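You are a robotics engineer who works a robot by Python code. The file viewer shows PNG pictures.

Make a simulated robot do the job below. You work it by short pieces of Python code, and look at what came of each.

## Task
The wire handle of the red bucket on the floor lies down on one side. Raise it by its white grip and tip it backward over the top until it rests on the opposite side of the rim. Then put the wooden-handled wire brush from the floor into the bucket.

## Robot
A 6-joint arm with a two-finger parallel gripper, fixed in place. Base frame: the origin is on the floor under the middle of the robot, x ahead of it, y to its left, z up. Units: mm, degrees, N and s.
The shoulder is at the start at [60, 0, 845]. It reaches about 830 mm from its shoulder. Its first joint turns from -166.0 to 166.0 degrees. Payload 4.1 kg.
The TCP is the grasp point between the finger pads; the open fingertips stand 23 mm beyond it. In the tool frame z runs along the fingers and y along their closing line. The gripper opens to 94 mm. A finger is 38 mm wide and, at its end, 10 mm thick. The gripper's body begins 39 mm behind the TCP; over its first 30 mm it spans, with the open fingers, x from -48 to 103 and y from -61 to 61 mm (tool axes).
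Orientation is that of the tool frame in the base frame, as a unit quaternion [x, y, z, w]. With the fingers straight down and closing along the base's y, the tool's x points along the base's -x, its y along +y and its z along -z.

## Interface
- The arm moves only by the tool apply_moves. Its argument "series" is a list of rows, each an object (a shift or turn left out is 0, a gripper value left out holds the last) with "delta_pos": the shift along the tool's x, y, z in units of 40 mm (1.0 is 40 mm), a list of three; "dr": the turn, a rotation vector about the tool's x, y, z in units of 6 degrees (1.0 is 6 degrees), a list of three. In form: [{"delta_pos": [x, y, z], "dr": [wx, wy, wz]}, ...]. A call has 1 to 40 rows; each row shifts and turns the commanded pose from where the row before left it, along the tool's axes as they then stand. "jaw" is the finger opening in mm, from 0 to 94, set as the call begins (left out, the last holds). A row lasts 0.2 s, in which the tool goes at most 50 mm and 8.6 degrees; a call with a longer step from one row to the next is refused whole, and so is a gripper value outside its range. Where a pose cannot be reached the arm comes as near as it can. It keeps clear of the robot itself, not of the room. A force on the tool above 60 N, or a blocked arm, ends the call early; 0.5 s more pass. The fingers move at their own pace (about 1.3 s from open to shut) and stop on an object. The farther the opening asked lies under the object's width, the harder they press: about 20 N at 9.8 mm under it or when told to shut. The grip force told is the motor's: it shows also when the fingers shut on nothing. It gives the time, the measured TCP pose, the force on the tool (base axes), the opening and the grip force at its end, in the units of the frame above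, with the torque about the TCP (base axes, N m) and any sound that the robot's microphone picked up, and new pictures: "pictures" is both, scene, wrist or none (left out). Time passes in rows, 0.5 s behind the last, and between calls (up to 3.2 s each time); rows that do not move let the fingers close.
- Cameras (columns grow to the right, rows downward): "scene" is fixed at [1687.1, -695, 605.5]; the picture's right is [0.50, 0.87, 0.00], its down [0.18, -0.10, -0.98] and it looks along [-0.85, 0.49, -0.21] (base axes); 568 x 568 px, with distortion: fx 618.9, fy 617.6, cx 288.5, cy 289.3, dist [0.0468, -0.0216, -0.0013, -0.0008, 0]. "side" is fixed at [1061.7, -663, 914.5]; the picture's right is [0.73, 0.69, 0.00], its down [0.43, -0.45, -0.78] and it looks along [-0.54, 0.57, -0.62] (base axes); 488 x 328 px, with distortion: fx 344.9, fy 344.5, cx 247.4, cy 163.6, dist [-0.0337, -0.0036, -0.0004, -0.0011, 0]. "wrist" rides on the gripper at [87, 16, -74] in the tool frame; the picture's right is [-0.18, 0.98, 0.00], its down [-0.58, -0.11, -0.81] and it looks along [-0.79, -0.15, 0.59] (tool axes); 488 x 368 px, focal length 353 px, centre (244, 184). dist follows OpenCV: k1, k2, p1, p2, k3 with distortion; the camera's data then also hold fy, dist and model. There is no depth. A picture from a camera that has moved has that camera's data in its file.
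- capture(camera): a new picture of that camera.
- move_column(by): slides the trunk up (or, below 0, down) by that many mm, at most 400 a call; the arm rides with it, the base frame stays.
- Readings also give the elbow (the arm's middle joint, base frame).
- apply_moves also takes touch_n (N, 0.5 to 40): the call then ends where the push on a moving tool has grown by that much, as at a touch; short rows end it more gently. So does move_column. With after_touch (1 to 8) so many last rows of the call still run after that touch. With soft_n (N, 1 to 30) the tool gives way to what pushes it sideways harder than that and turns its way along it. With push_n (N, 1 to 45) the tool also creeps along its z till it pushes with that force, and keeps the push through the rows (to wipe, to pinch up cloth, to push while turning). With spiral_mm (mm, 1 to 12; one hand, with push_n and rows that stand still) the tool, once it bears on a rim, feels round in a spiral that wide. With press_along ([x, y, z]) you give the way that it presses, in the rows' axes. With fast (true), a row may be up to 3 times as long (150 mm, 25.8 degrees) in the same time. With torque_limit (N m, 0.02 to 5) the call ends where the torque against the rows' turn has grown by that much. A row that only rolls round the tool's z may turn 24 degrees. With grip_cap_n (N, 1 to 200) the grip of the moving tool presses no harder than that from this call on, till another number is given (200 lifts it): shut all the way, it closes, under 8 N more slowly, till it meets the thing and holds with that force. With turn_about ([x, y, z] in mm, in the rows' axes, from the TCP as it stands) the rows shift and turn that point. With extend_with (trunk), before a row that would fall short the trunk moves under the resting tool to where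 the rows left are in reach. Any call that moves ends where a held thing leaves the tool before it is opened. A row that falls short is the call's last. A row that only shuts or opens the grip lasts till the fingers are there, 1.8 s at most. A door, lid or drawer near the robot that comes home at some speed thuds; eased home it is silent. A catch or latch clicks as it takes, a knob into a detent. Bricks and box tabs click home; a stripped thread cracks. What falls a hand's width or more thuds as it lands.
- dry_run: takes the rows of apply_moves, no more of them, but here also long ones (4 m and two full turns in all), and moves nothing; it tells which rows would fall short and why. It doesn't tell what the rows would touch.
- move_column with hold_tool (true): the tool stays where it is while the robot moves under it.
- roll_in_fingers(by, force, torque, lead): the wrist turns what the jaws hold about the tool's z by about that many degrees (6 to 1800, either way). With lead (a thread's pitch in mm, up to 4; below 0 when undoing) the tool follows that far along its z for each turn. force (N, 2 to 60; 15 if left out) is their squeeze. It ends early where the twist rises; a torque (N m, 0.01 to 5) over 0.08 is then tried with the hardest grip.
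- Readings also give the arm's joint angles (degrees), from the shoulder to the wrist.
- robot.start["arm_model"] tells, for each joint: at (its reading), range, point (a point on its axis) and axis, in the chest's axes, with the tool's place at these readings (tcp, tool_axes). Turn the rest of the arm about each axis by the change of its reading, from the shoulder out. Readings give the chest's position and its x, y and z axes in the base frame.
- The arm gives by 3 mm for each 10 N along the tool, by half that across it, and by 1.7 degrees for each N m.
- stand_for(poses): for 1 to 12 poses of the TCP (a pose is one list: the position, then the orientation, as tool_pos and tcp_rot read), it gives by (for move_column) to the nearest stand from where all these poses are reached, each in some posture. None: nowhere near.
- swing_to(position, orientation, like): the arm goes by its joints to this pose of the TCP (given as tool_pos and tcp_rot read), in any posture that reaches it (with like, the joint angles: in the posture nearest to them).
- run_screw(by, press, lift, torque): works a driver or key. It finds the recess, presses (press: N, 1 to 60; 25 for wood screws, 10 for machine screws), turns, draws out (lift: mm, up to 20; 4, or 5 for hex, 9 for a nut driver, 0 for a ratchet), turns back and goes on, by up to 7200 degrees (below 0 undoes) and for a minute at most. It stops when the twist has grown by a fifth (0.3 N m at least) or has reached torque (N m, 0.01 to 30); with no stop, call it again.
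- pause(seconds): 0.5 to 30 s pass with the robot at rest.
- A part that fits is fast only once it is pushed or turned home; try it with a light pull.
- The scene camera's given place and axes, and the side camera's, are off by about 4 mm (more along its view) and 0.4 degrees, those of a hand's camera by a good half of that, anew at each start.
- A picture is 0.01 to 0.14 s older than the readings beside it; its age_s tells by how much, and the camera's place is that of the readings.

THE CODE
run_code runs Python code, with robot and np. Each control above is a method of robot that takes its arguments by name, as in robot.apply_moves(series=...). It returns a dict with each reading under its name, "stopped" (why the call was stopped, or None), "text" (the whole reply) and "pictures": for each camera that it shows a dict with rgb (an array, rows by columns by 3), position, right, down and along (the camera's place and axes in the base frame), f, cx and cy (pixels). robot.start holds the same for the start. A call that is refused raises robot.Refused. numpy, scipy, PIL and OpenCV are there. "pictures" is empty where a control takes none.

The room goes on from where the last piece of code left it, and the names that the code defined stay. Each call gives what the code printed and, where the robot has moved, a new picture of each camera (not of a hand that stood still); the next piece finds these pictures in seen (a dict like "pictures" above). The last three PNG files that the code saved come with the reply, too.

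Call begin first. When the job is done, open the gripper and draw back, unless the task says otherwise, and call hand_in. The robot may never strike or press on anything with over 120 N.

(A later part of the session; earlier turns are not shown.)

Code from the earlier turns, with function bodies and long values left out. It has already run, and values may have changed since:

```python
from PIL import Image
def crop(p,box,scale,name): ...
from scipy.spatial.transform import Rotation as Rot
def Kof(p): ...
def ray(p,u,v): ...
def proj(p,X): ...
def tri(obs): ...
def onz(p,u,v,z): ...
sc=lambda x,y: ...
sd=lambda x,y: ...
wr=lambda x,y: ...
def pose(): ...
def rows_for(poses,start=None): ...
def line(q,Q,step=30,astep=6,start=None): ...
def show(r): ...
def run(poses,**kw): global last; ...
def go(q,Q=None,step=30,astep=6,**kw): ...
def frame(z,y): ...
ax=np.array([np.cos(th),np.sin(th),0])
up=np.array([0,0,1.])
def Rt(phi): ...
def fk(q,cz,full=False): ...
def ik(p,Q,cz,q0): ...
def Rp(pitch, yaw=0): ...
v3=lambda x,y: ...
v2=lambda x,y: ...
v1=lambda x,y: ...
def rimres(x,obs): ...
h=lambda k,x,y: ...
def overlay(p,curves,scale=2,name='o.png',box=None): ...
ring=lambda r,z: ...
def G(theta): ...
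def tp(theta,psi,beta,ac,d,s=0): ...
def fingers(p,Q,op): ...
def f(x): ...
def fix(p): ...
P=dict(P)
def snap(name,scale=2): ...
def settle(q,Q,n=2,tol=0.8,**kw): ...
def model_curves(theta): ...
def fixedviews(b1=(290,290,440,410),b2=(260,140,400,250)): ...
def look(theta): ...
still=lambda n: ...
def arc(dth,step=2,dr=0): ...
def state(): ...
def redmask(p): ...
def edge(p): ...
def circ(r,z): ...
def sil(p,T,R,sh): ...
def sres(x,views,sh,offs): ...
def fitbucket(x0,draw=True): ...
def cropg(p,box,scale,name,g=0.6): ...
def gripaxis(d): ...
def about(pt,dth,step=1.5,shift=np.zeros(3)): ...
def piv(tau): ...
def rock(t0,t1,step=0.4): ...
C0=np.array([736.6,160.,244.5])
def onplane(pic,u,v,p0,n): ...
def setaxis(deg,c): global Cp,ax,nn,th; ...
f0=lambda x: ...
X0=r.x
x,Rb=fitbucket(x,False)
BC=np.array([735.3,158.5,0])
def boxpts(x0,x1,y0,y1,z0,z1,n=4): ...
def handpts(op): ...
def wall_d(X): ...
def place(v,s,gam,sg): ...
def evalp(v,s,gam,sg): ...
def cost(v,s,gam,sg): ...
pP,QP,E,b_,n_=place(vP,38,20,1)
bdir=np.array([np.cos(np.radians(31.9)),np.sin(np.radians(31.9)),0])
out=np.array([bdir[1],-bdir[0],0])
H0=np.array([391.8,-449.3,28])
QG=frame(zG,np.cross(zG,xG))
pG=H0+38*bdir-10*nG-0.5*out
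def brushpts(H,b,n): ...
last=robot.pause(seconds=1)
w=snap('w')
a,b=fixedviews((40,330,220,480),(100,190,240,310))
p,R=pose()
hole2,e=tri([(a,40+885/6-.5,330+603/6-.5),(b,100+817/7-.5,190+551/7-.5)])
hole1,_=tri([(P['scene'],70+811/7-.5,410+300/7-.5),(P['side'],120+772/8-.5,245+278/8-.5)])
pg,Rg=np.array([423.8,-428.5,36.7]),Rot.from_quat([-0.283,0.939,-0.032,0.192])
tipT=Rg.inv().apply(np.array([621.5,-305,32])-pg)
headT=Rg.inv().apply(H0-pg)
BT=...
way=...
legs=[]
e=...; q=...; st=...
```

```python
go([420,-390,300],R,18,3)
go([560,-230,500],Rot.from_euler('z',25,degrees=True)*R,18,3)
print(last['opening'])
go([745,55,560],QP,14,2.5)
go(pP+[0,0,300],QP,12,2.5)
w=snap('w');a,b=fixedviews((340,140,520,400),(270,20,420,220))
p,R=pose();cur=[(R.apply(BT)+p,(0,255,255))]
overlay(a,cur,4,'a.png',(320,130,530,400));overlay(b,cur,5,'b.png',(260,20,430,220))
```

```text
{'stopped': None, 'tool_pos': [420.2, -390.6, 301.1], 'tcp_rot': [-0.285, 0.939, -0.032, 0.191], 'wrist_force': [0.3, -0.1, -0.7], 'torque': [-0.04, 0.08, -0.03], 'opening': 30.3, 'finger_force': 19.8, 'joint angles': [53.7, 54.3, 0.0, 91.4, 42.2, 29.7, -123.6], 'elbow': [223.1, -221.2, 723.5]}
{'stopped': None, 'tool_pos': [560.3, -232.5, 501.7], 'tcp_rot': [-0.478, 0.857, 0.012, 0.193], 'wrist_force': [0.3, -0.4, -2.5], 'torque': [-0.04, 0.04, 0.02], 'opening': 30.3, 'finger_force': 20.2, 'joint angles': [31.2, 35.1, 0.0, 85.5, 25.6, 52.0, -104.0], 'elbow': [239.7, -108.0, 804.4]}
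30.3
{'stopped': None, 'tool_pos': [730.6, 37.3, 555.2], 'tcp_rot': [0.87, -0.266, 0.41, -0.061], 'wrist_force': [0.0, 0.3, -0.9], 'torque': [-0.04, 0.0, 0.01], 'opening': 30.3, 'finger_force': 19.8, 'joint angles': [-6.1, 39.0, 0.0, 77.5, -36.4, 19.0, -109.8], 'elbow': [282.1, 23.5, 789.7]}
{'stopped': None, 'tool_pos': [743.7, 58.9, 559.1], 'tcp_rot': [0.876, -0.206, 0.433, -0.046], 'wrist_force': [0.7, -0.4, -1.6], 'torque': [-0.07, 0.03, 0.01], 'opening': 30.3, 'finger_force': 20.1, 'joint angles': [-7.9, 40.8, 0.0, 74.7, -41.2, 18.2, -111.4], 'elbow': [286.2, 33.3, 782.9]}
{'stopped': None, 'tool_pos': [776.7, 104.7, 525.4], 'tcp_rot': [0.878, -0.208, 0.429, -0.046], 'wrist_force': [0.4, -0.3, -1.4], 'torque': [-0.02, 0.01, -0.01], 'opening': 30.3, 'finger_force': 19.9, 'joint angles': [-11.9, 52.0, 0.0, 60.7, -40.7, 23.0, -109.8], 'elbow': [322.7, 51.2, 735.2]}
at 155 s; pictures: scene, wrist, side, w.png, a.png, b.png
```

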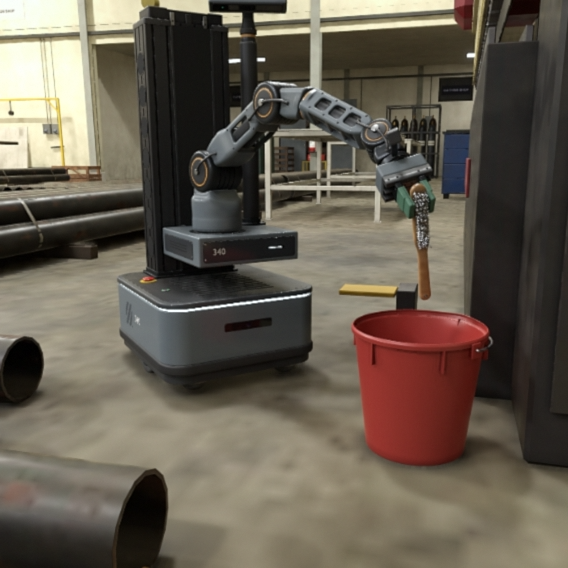

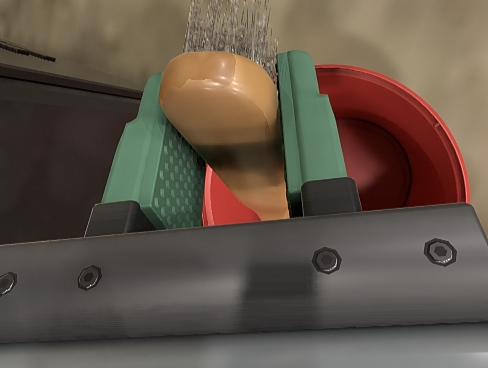

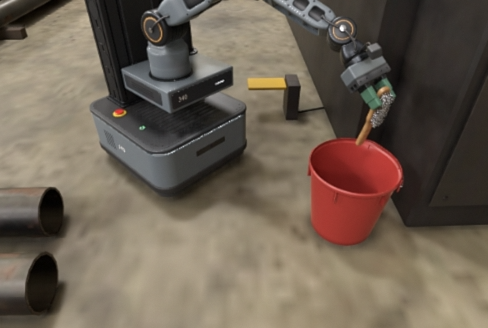

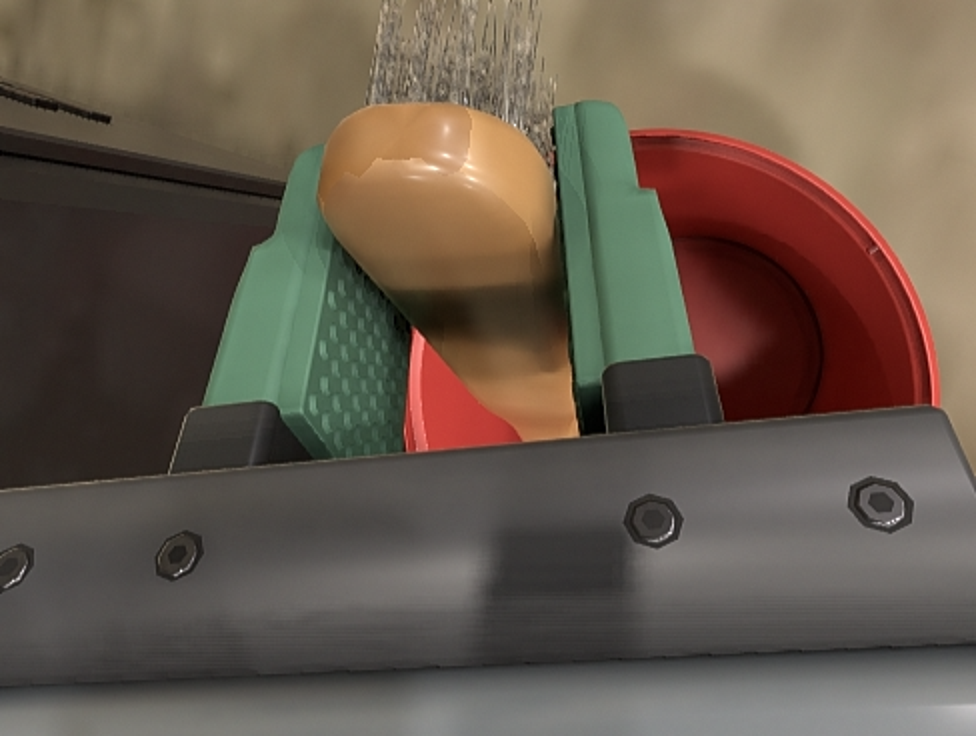

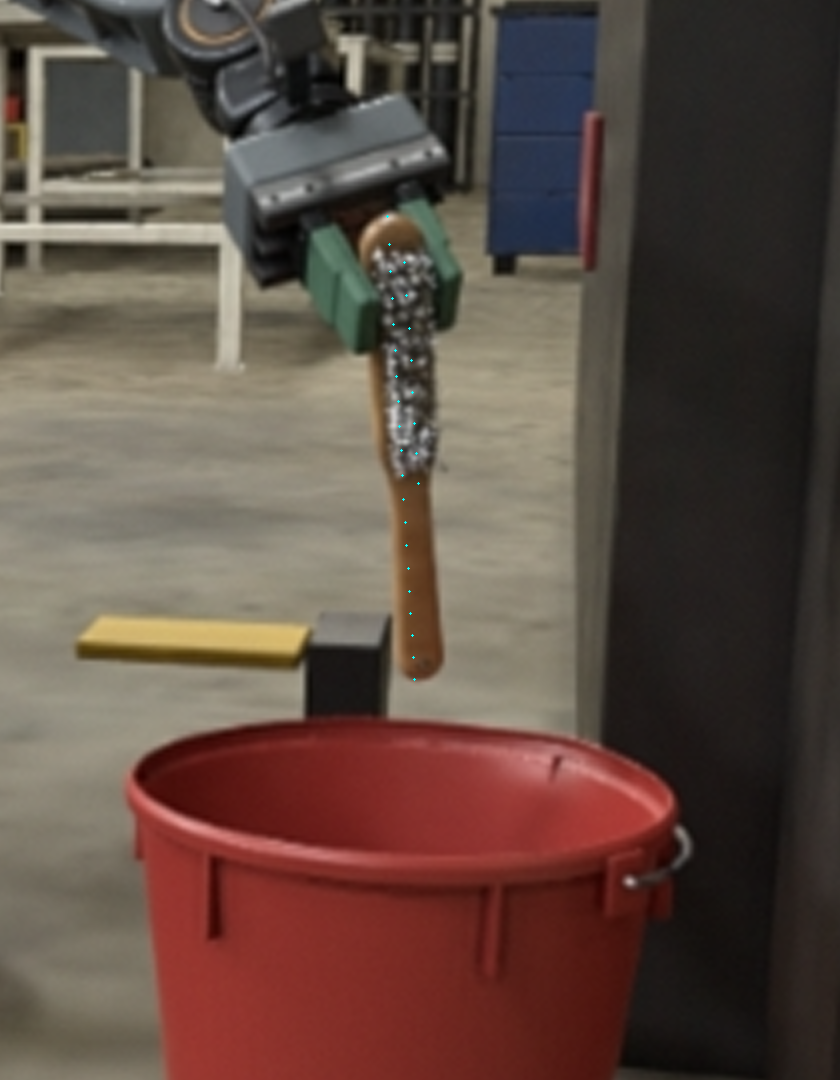

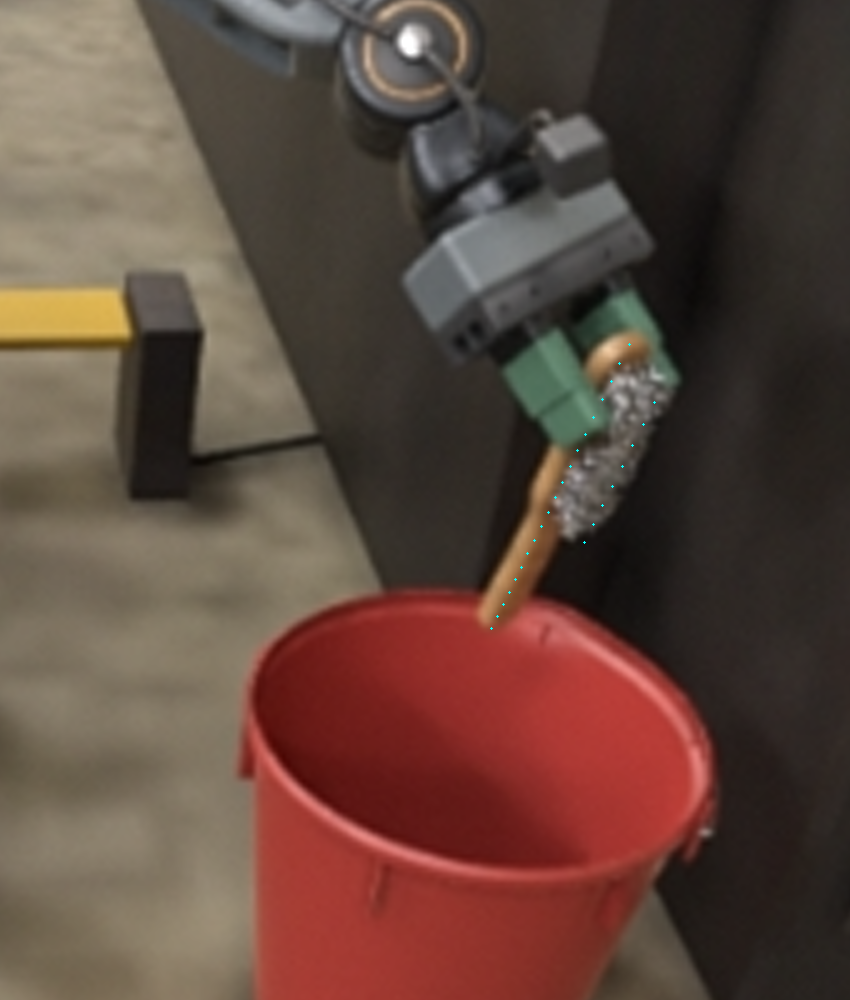

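```python
go(pP+[0,0,120],QP,14,2)
go(pP+[0,0,25],QP,6,2,touch_n=4)
if not last['stopped']:
    go(pP+[0,0,-14],QP,1.5,2,touch_n=2.0)
last=robot.pause(seconds=0.7);show(last)
p,R=pose();print('tip',R.apply(tipT)+p-BC,'hand clear',wall_d(R.apply(handpts(48))+p).min(),'brush clear',wall_d(R.apply(BT)+p).min())
x,Rb=fitbucket(x,False);print(x-X0)
w=snap('w');_=fixedviews((340,240,520,400),(270,80,420,220))
```

```text
{'stopped': None, 'tool_pos': [778.4, 101.9, 345.4], 'tcp_rot': [0.877, -0.21, 0.43, -0.041], 'wrist_force': [-0.2, -0.2, -0.8], 'torque': [-0.04, -0.04, 0.01], 'opening': 30.3, 'finger_force': 19.8, 'joint angles': [-11.8, 71.4, 0.0, 56.4, -79.8, 15.6, -68.9], 'elbow': [361.3, 62.6, 633.9]}
{'stopped': None, 'tool_pos': [776.6, 107.4, 254.3], 'tcp_rot': [0.878, -0.211, 0.428, -0.039], 'wrist_force': [0.5, 0.2, -0.7], 'torque': [-0.01, 0.0, 0.03], 'opening': 30.3, 'finger_force': 19.6, 'joint angles': [-12.3, 85.9, 0.0, 44.5, -88.7, 15.7, -59.3], 'elbow': [368.0, 69.2, 554.5]}
{'stopped': "stopped in row 28: the force on the tool changed by as much as was asked; the commanded pose now lies on the row's line, as far along as the tool got", 'tool_pos': [780.4, 106.3, 214.4], 'tcp_rot': [0.878, -0.209, 0.427, -0.048], 'wrist_force': [0.6, -0.2, 0.3], 'torque': [0.09, 0.07, 0.01], 'opening': 30.3, 'finger_force': 19.9, 'joint angles': [-11.8, 95.6, 0.0, 32.2, -79.9, 14.9, -68.6], 'elbow': [362.4, 61.0, 505.8]}
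   stopped in row 28: the force on the tool changed by as much as was asked; the commanded pose now lies on the row's line, as far along as the tool got
{'stopped': None, 'tool_pos': [780.4, 106.4, 214.4], 'tcp_rot': [0.878, -0.208, 0.429, -0.047], 'wrist_force': [0.0, 0.2, 0.1], 'torque': [0.04, 0.07, -0.04], 'opening': 30.3, 'finger_force': 20.3, 'joint angles': [-11.8, 95.6, 0.0, 32.2, -79.9, 14.9, -68.6], 'elbow': [362.4, 61.0, 505.8]}
   mean force: [0.02, 0.02, 0.66]
tip [-8.  26.3  1.3] hand clear 10.201382423422597 brush clear 13.175626427186984
base centre [734.1 158.9   0. ] tilt xy [0.8 0.7] res 0.78 shift a,n [-2.4 -0.7]
[-0.7 -2.7  0.2 -0.3 -0.3]
at 169 s; pictures: scene, wrist, side, w.png, a.png, b.png
```

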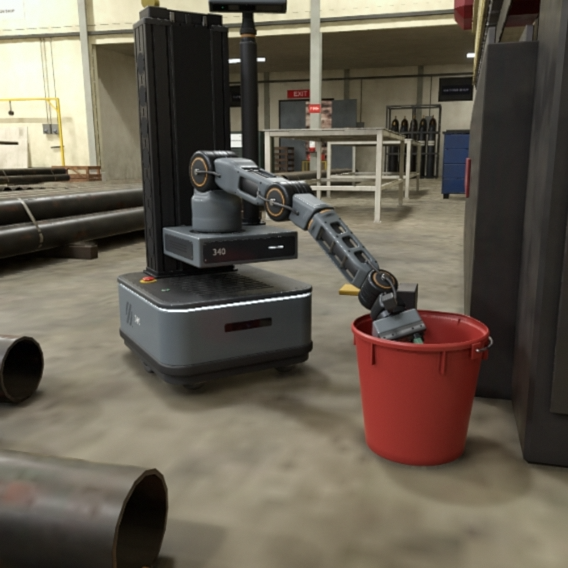

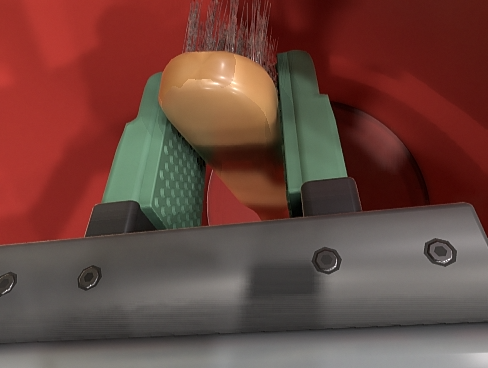

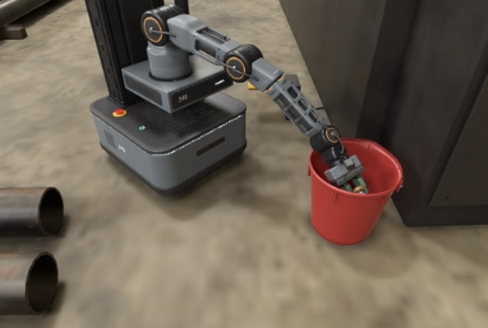

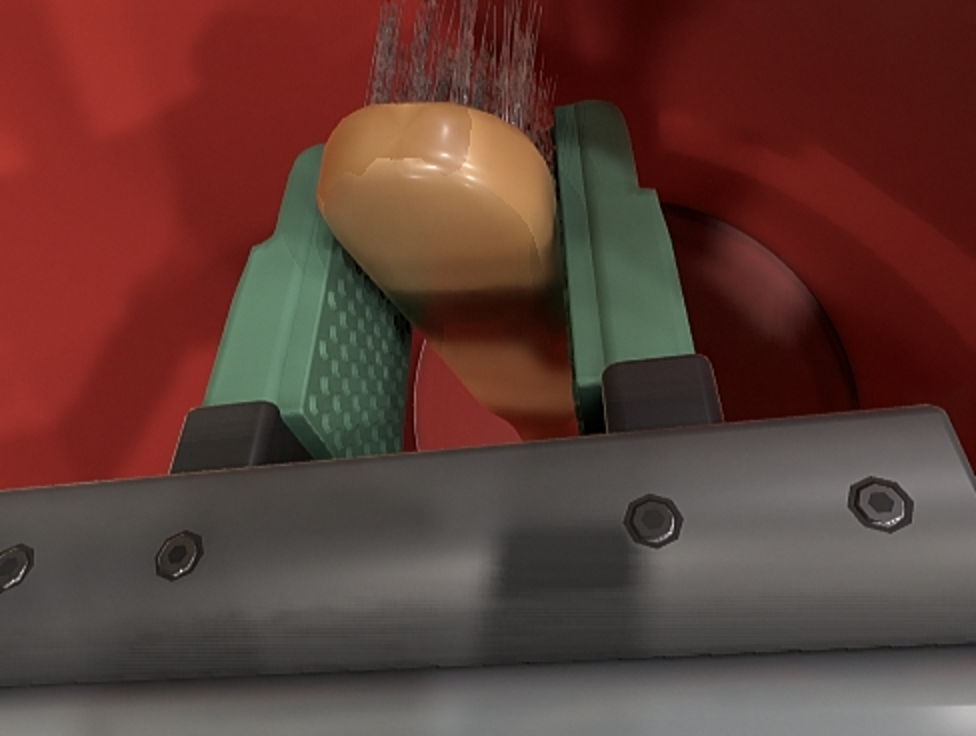

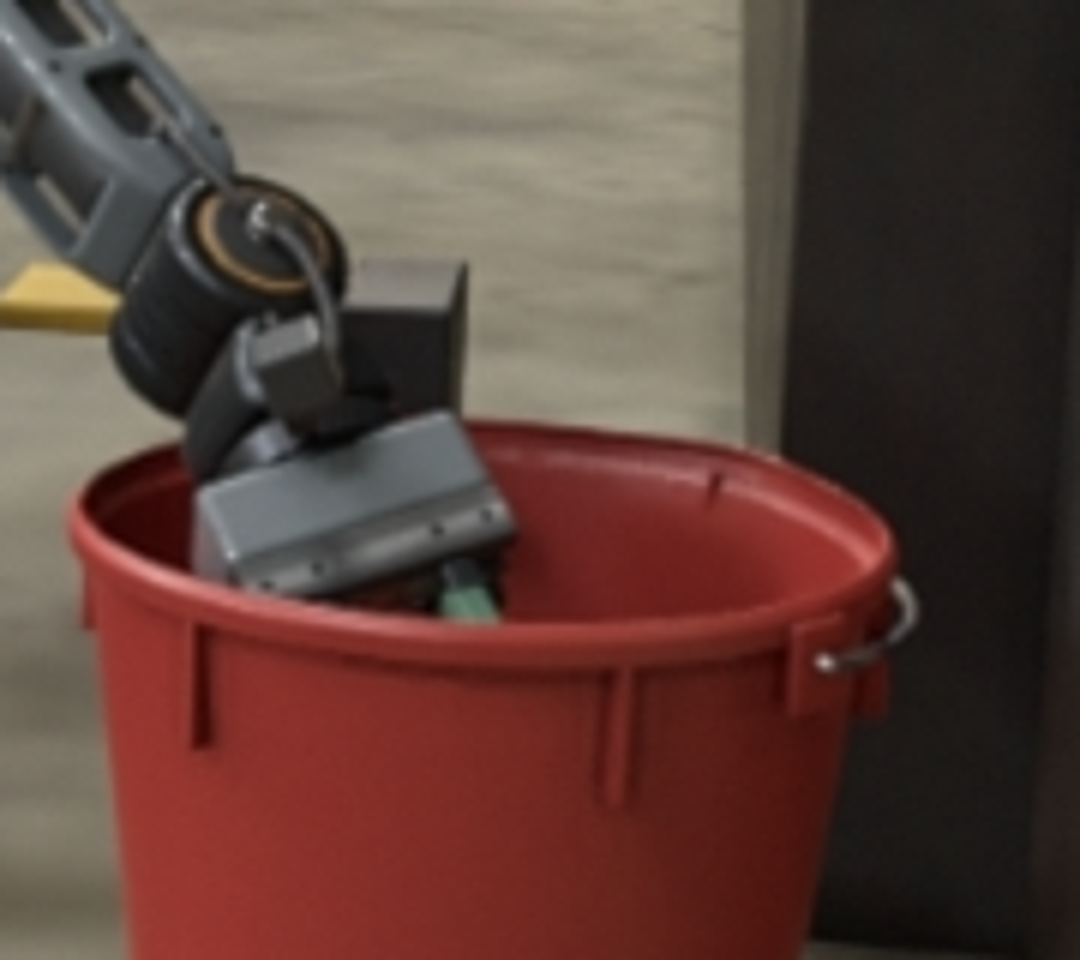

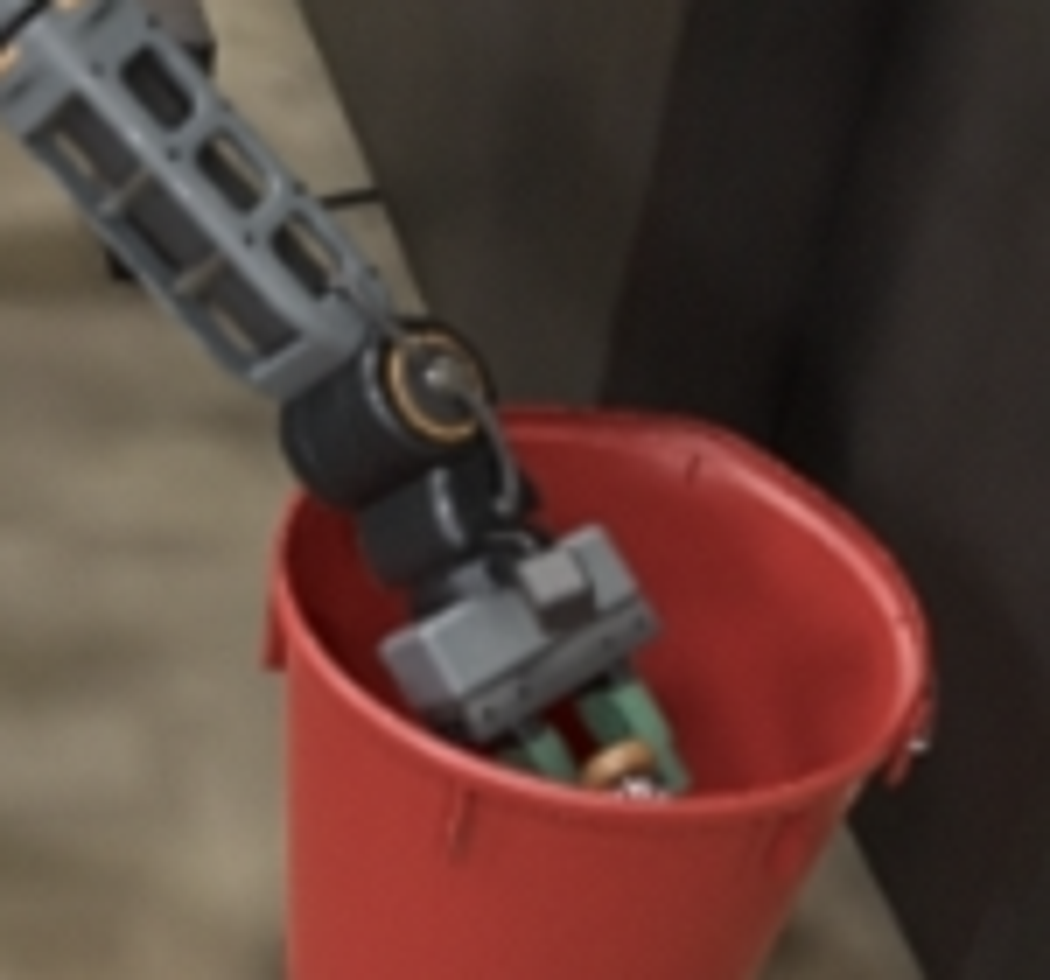

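```python
last=robot.apply_moves(series=still(8),jaw=46);print(last['text'])
w=snap('w');_=fixedviews((340,240,520,400),(270,80,420,220))
```

```text
clock: 171.0
tool_pos: [780.0, 105.5, 214.4]
tcp_rot: [0.878, -0.208, 0.429, -0.047]
wrist_force: [-0.1, -0.3, -0.2]
mean force: [0.12, -0.07, 0.15]
torque: [0.01, -0.02, 0.0]
opening: 46.4
finger_force: 0.0
joint angles: [-11.9, 95.9, 0.0, 31.5, -78.7, 15.0, -69.8]
elbow: [360.1, 64.7, 503.4]
joints allow a turn about the tool's z of: [240.0, -100.0]
trunk travel left (down, up): [0.0, 590.0]
chest position: [-0.3, -0.0, 570.0]
chest axes: [[1.0, 0.0, 0.0], [0.0, 1.0, -0.0001], [0.0, 0.0001, 1.0]]
at 171 s; pictures: scene, wrist, side, w.png, a.png, b.png
```

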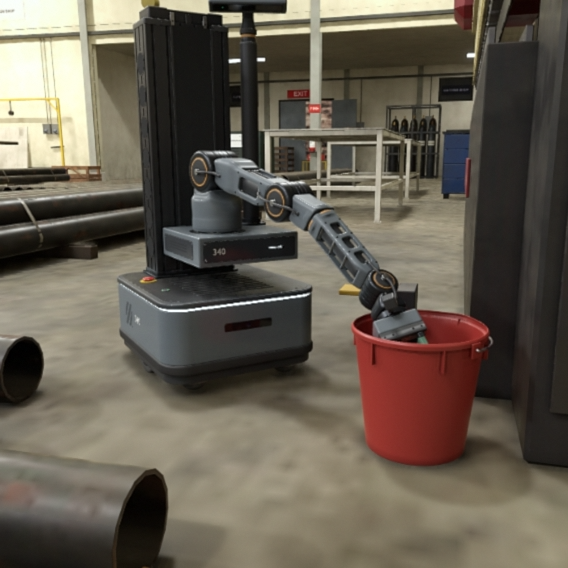

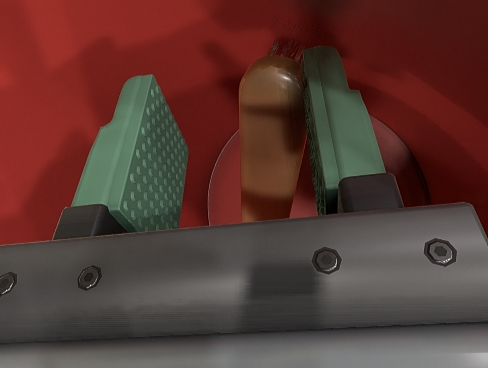

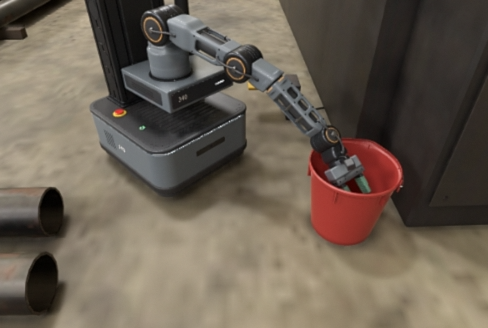

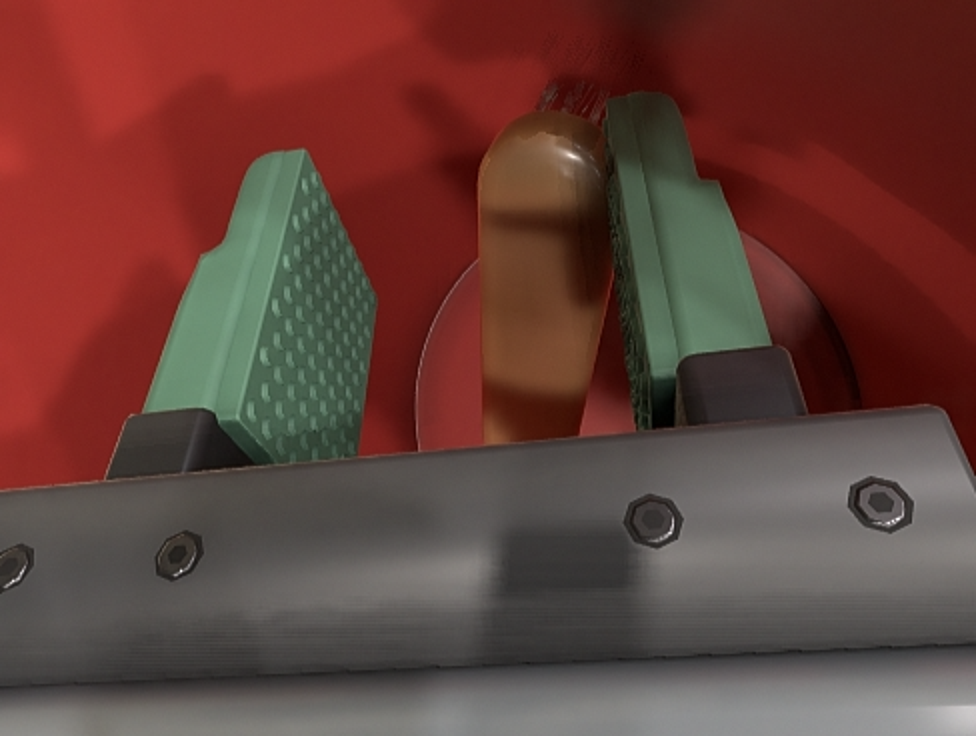

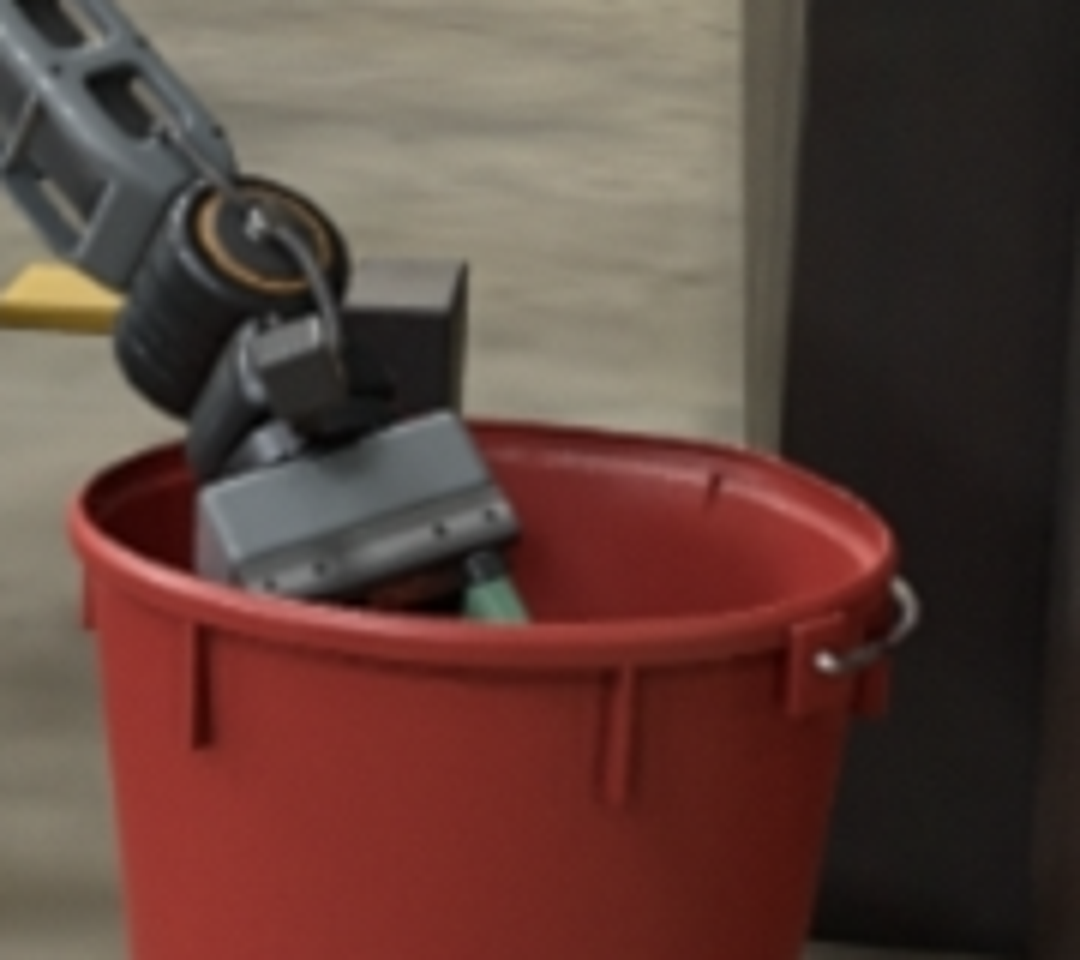

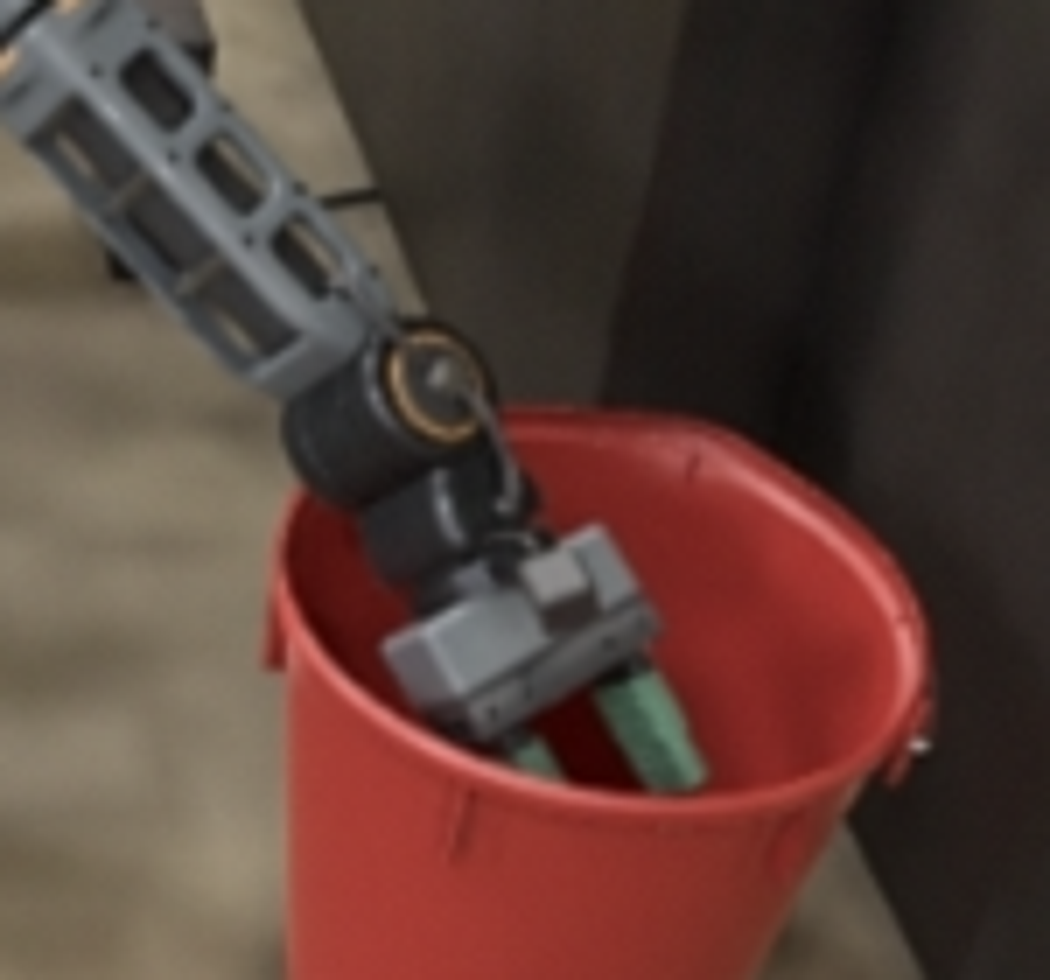

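```python
p,R=pose()
go(p+[-6,10,70],R,5,2,touch_n=4)
go(p+[-10,30,230],R,15,2)
snap('w1')
go([690,120,520],Rp(5,10+90)if False else Rot.from_euler('y',22,degrees=True)*R,15,3,jaw=94)
snap('w2')
x,Rb=fitbucket(x,False);print(x-X0)
```

```text
{'stopped': None, 'tool_pos': [773.2, 116.2, 283.4], 'tcp_rot': [0.878, -0.208, 0.429, -0.047], 'wrist_force': [1.5, 0.3, -1.0], 'torque': [0.01, -0.04, 0.01], 'opening': 46.4, 'finger_force': 0.0, 'joint angles': [-13.0, 80.1, 0.0, 50.6, -90.3, 15.5, -57.1], 'elbow': [363.9, 71.7, 590.3]}
{'stopped': None, 'tool_pos': [769.9, 135.0, 446.1], 'tcp_rot': [0.878, -0.209, 0.428, -0.046], 'wrist_force': [0.0, 0.0, -0.1], 'torque': [0.04, 0.0, 0.0], 'opening': 46.4, 'finger_force': 0.0, 'joint angles': [-14.9, 58.8, 0.0, 62.4, -60.5, 19.6, -87.2], 'elbow': [338.6, 75.6, 700.0]}
{'stopped': None, 'tool_pos': [691.8, 119.9, 518.9], 'tcp_rot': [0.943, -0.212, 0.256, -0.008], 'wrist_force': [-0.2, -1.3, -0.8], 'torque': [0.0, 0.04, 0.01], 'opening': 93.6, 'finger_force': 0.2, 'joint angles': [-14.0, 42.7, 0.0, 71.1, -18.9, 40.4, -129.0], 'elbow': [289.8, 58.2, 773.3]}
base centre [733.6 159.4   0.2] tilt xy [0.9 0.9] res 0.55 shift a,n [-2.7 -0.2]
[-1.2 -2.2  0.4 -0.1 -0.1]
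at 179 s; pictures: scene, wrist, side, w1.png, w2.png
```

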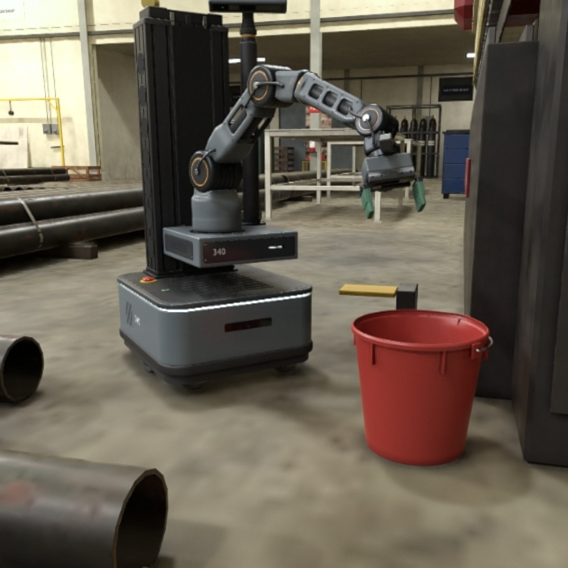

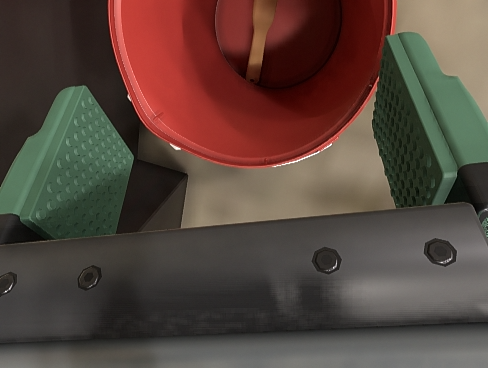

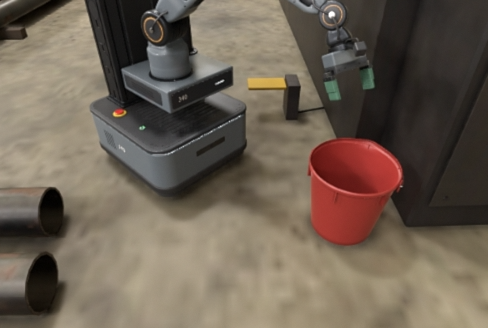

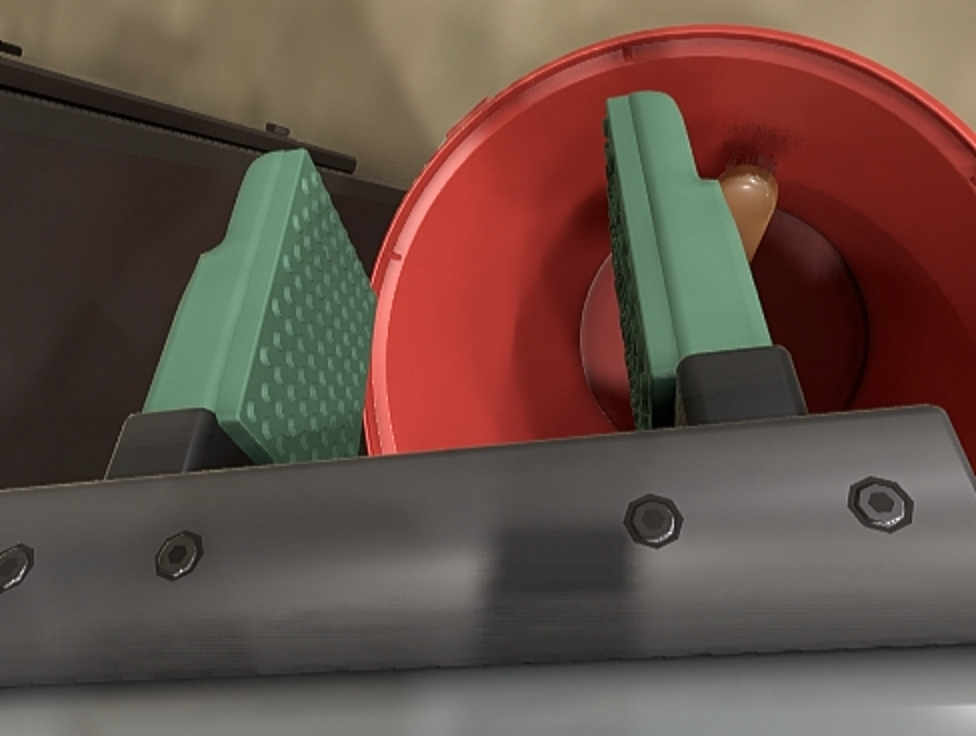

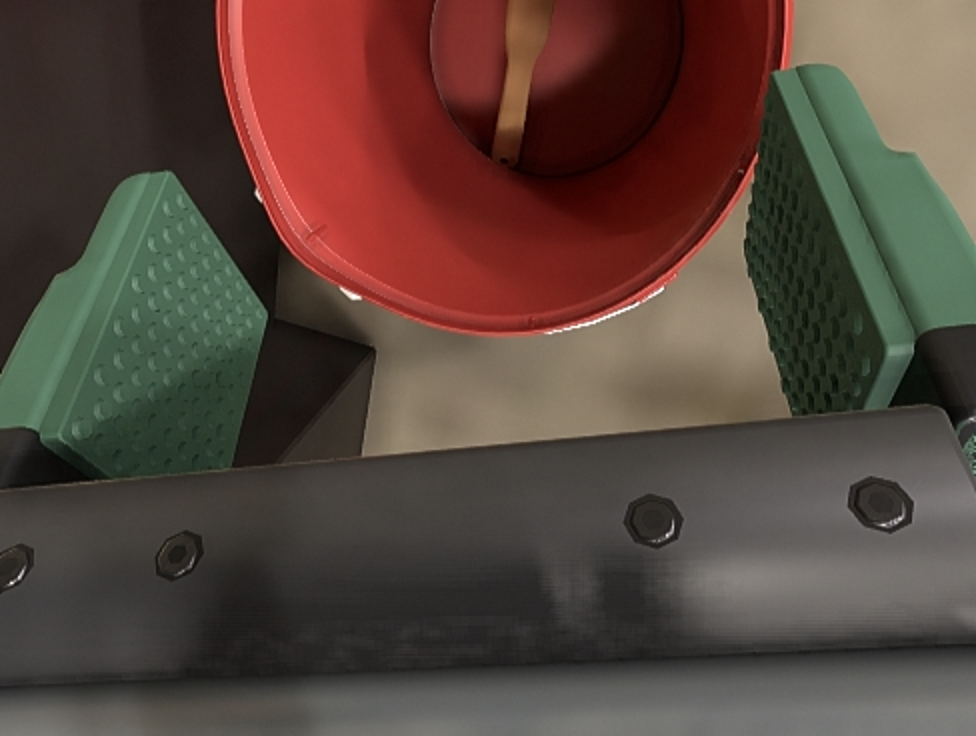

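```python
go([540,120,530],pose()[1],20,4)
go([500,220,500],Rp(0,5),20,5)
last=robot.pause(seconds=2);print(last['text'])
setaxis(9.4,C0+np.r_[(x-X0)[:2],0])
w=snap('w');overlay(w,[(G(182.7)+np.outer(np.linspace(-44,44,12),ax),(0,0,255))],2,'w.png')
x,Rb=fitbucket(x,False);print(x-X0)
a=robot.capture(camera='scene')['pictures']['scene']
Image.fromarray(np.concatenate([P['scene']['rgb'],a['rgb']],1).astype(np.uint8)).save('cmp.png')
```

```text
{'stopped': None, 'tool_pos': [539.1, 120.2, 531.9], 'tcp_rot': [0.943, -0.211, 0.257, -0.008], 'wrist_force': [0.2, 0.5, -0.3], 'torque': [-0.01, 0.01, -0.02], 'opening': 93.6, 'finger_force': 0.2, 'joint angles': [-19.2, 16.7, 0.0, 110.3, -30.1, 30.0, -112.3], 'elbow': [179.5, 40.3, 860.2]}
{'stopped': None, 'tool_pos': [500.8, 218.6, 498.2], 'tcp_rot': [-0.041, 0.999, -0.001, -0.002], 'wrist_force': [-0.1, -0.6, -0.4], 'torque': [0.01, 0.02, -0.01], 'opening': 93.6, 'finger_force': 0.2, 'joint angles': [-26.5, 29.9, 0.0, 91.9, 0.0, 58.4, 21.8], 'elbow': [226.6, 85.1, 822.1]}
clock: 189.8
tool_pos: [500.7, 218.7, 498.1]
tcp_rot: [-0.042, 0.999, -0.002, -0.002]
wrist_force: [-0.1, -0.4, -0.4]
mean force: [-0.1, 0.08, -0.01]
torque: [-0.03, -0.02, 0.01]
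opening: 93.6
finger_force: 0.1
joint angles: [-26.5, 29.9, 0.0, 92.0, 0.0, 58.4, 21.6]
elbow: [223.6, 84.1, 823.2]
trunk travel left (down, up): [0.0, 590.0]
chest position: [-0.3, 0.1, 570.0]
chest axes: [[1.0, 0.0, 0.0], [0.0, 1.0, -0.0001], [0.0, 0.0001, 1.0]]
base centre [733.7 159.6   0.3] tilt xy [1.  0.9] res 0.53 shift a,n [-2.7  0. ]
[-1.1 -2.   0.4 -0.1 -0.1]
at 190 s; pictures: scene, wrist, side, w.png, cmp.png
```

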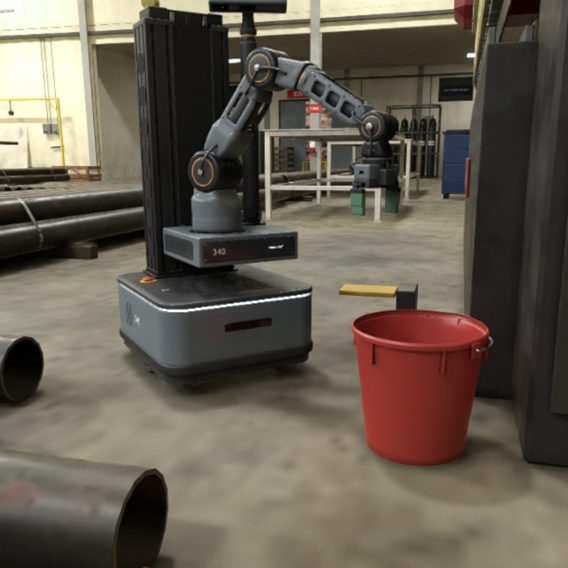

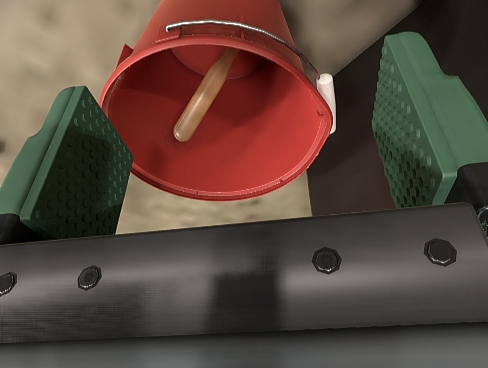

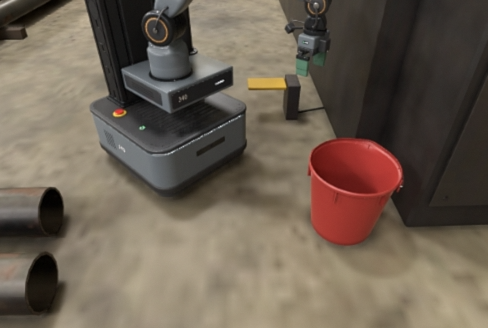

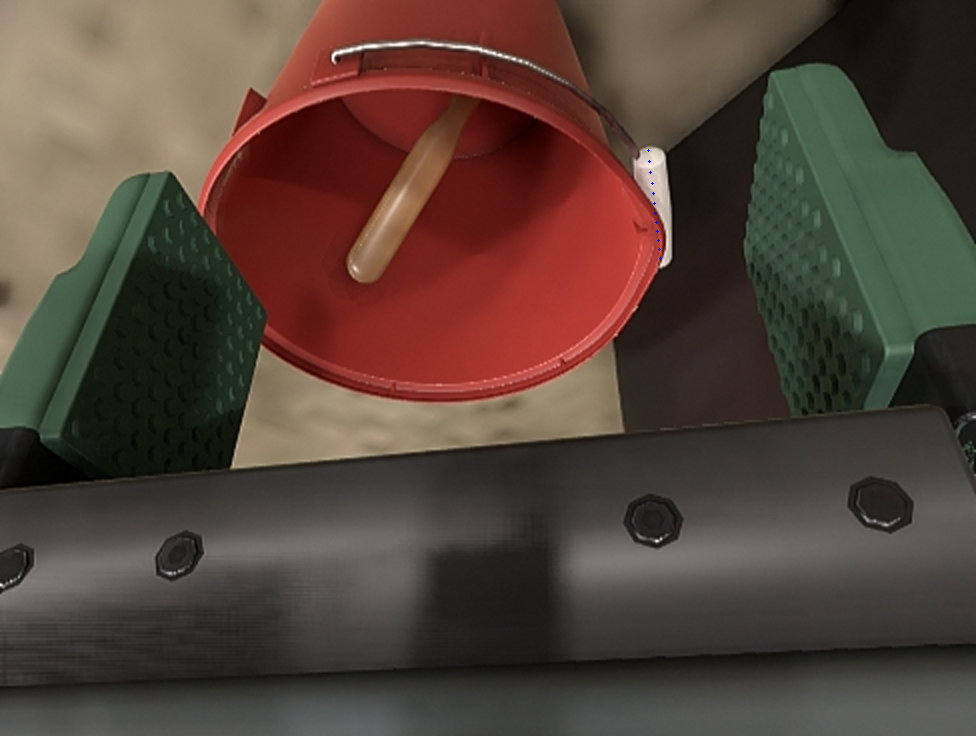

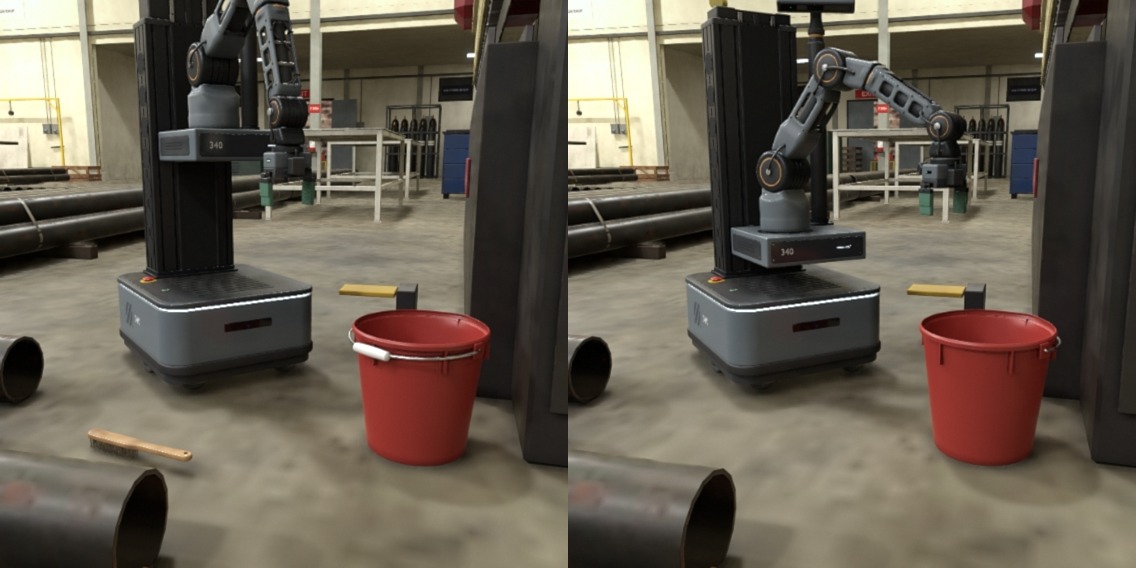

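Request:
hand_in()

```text
Handed in.
```

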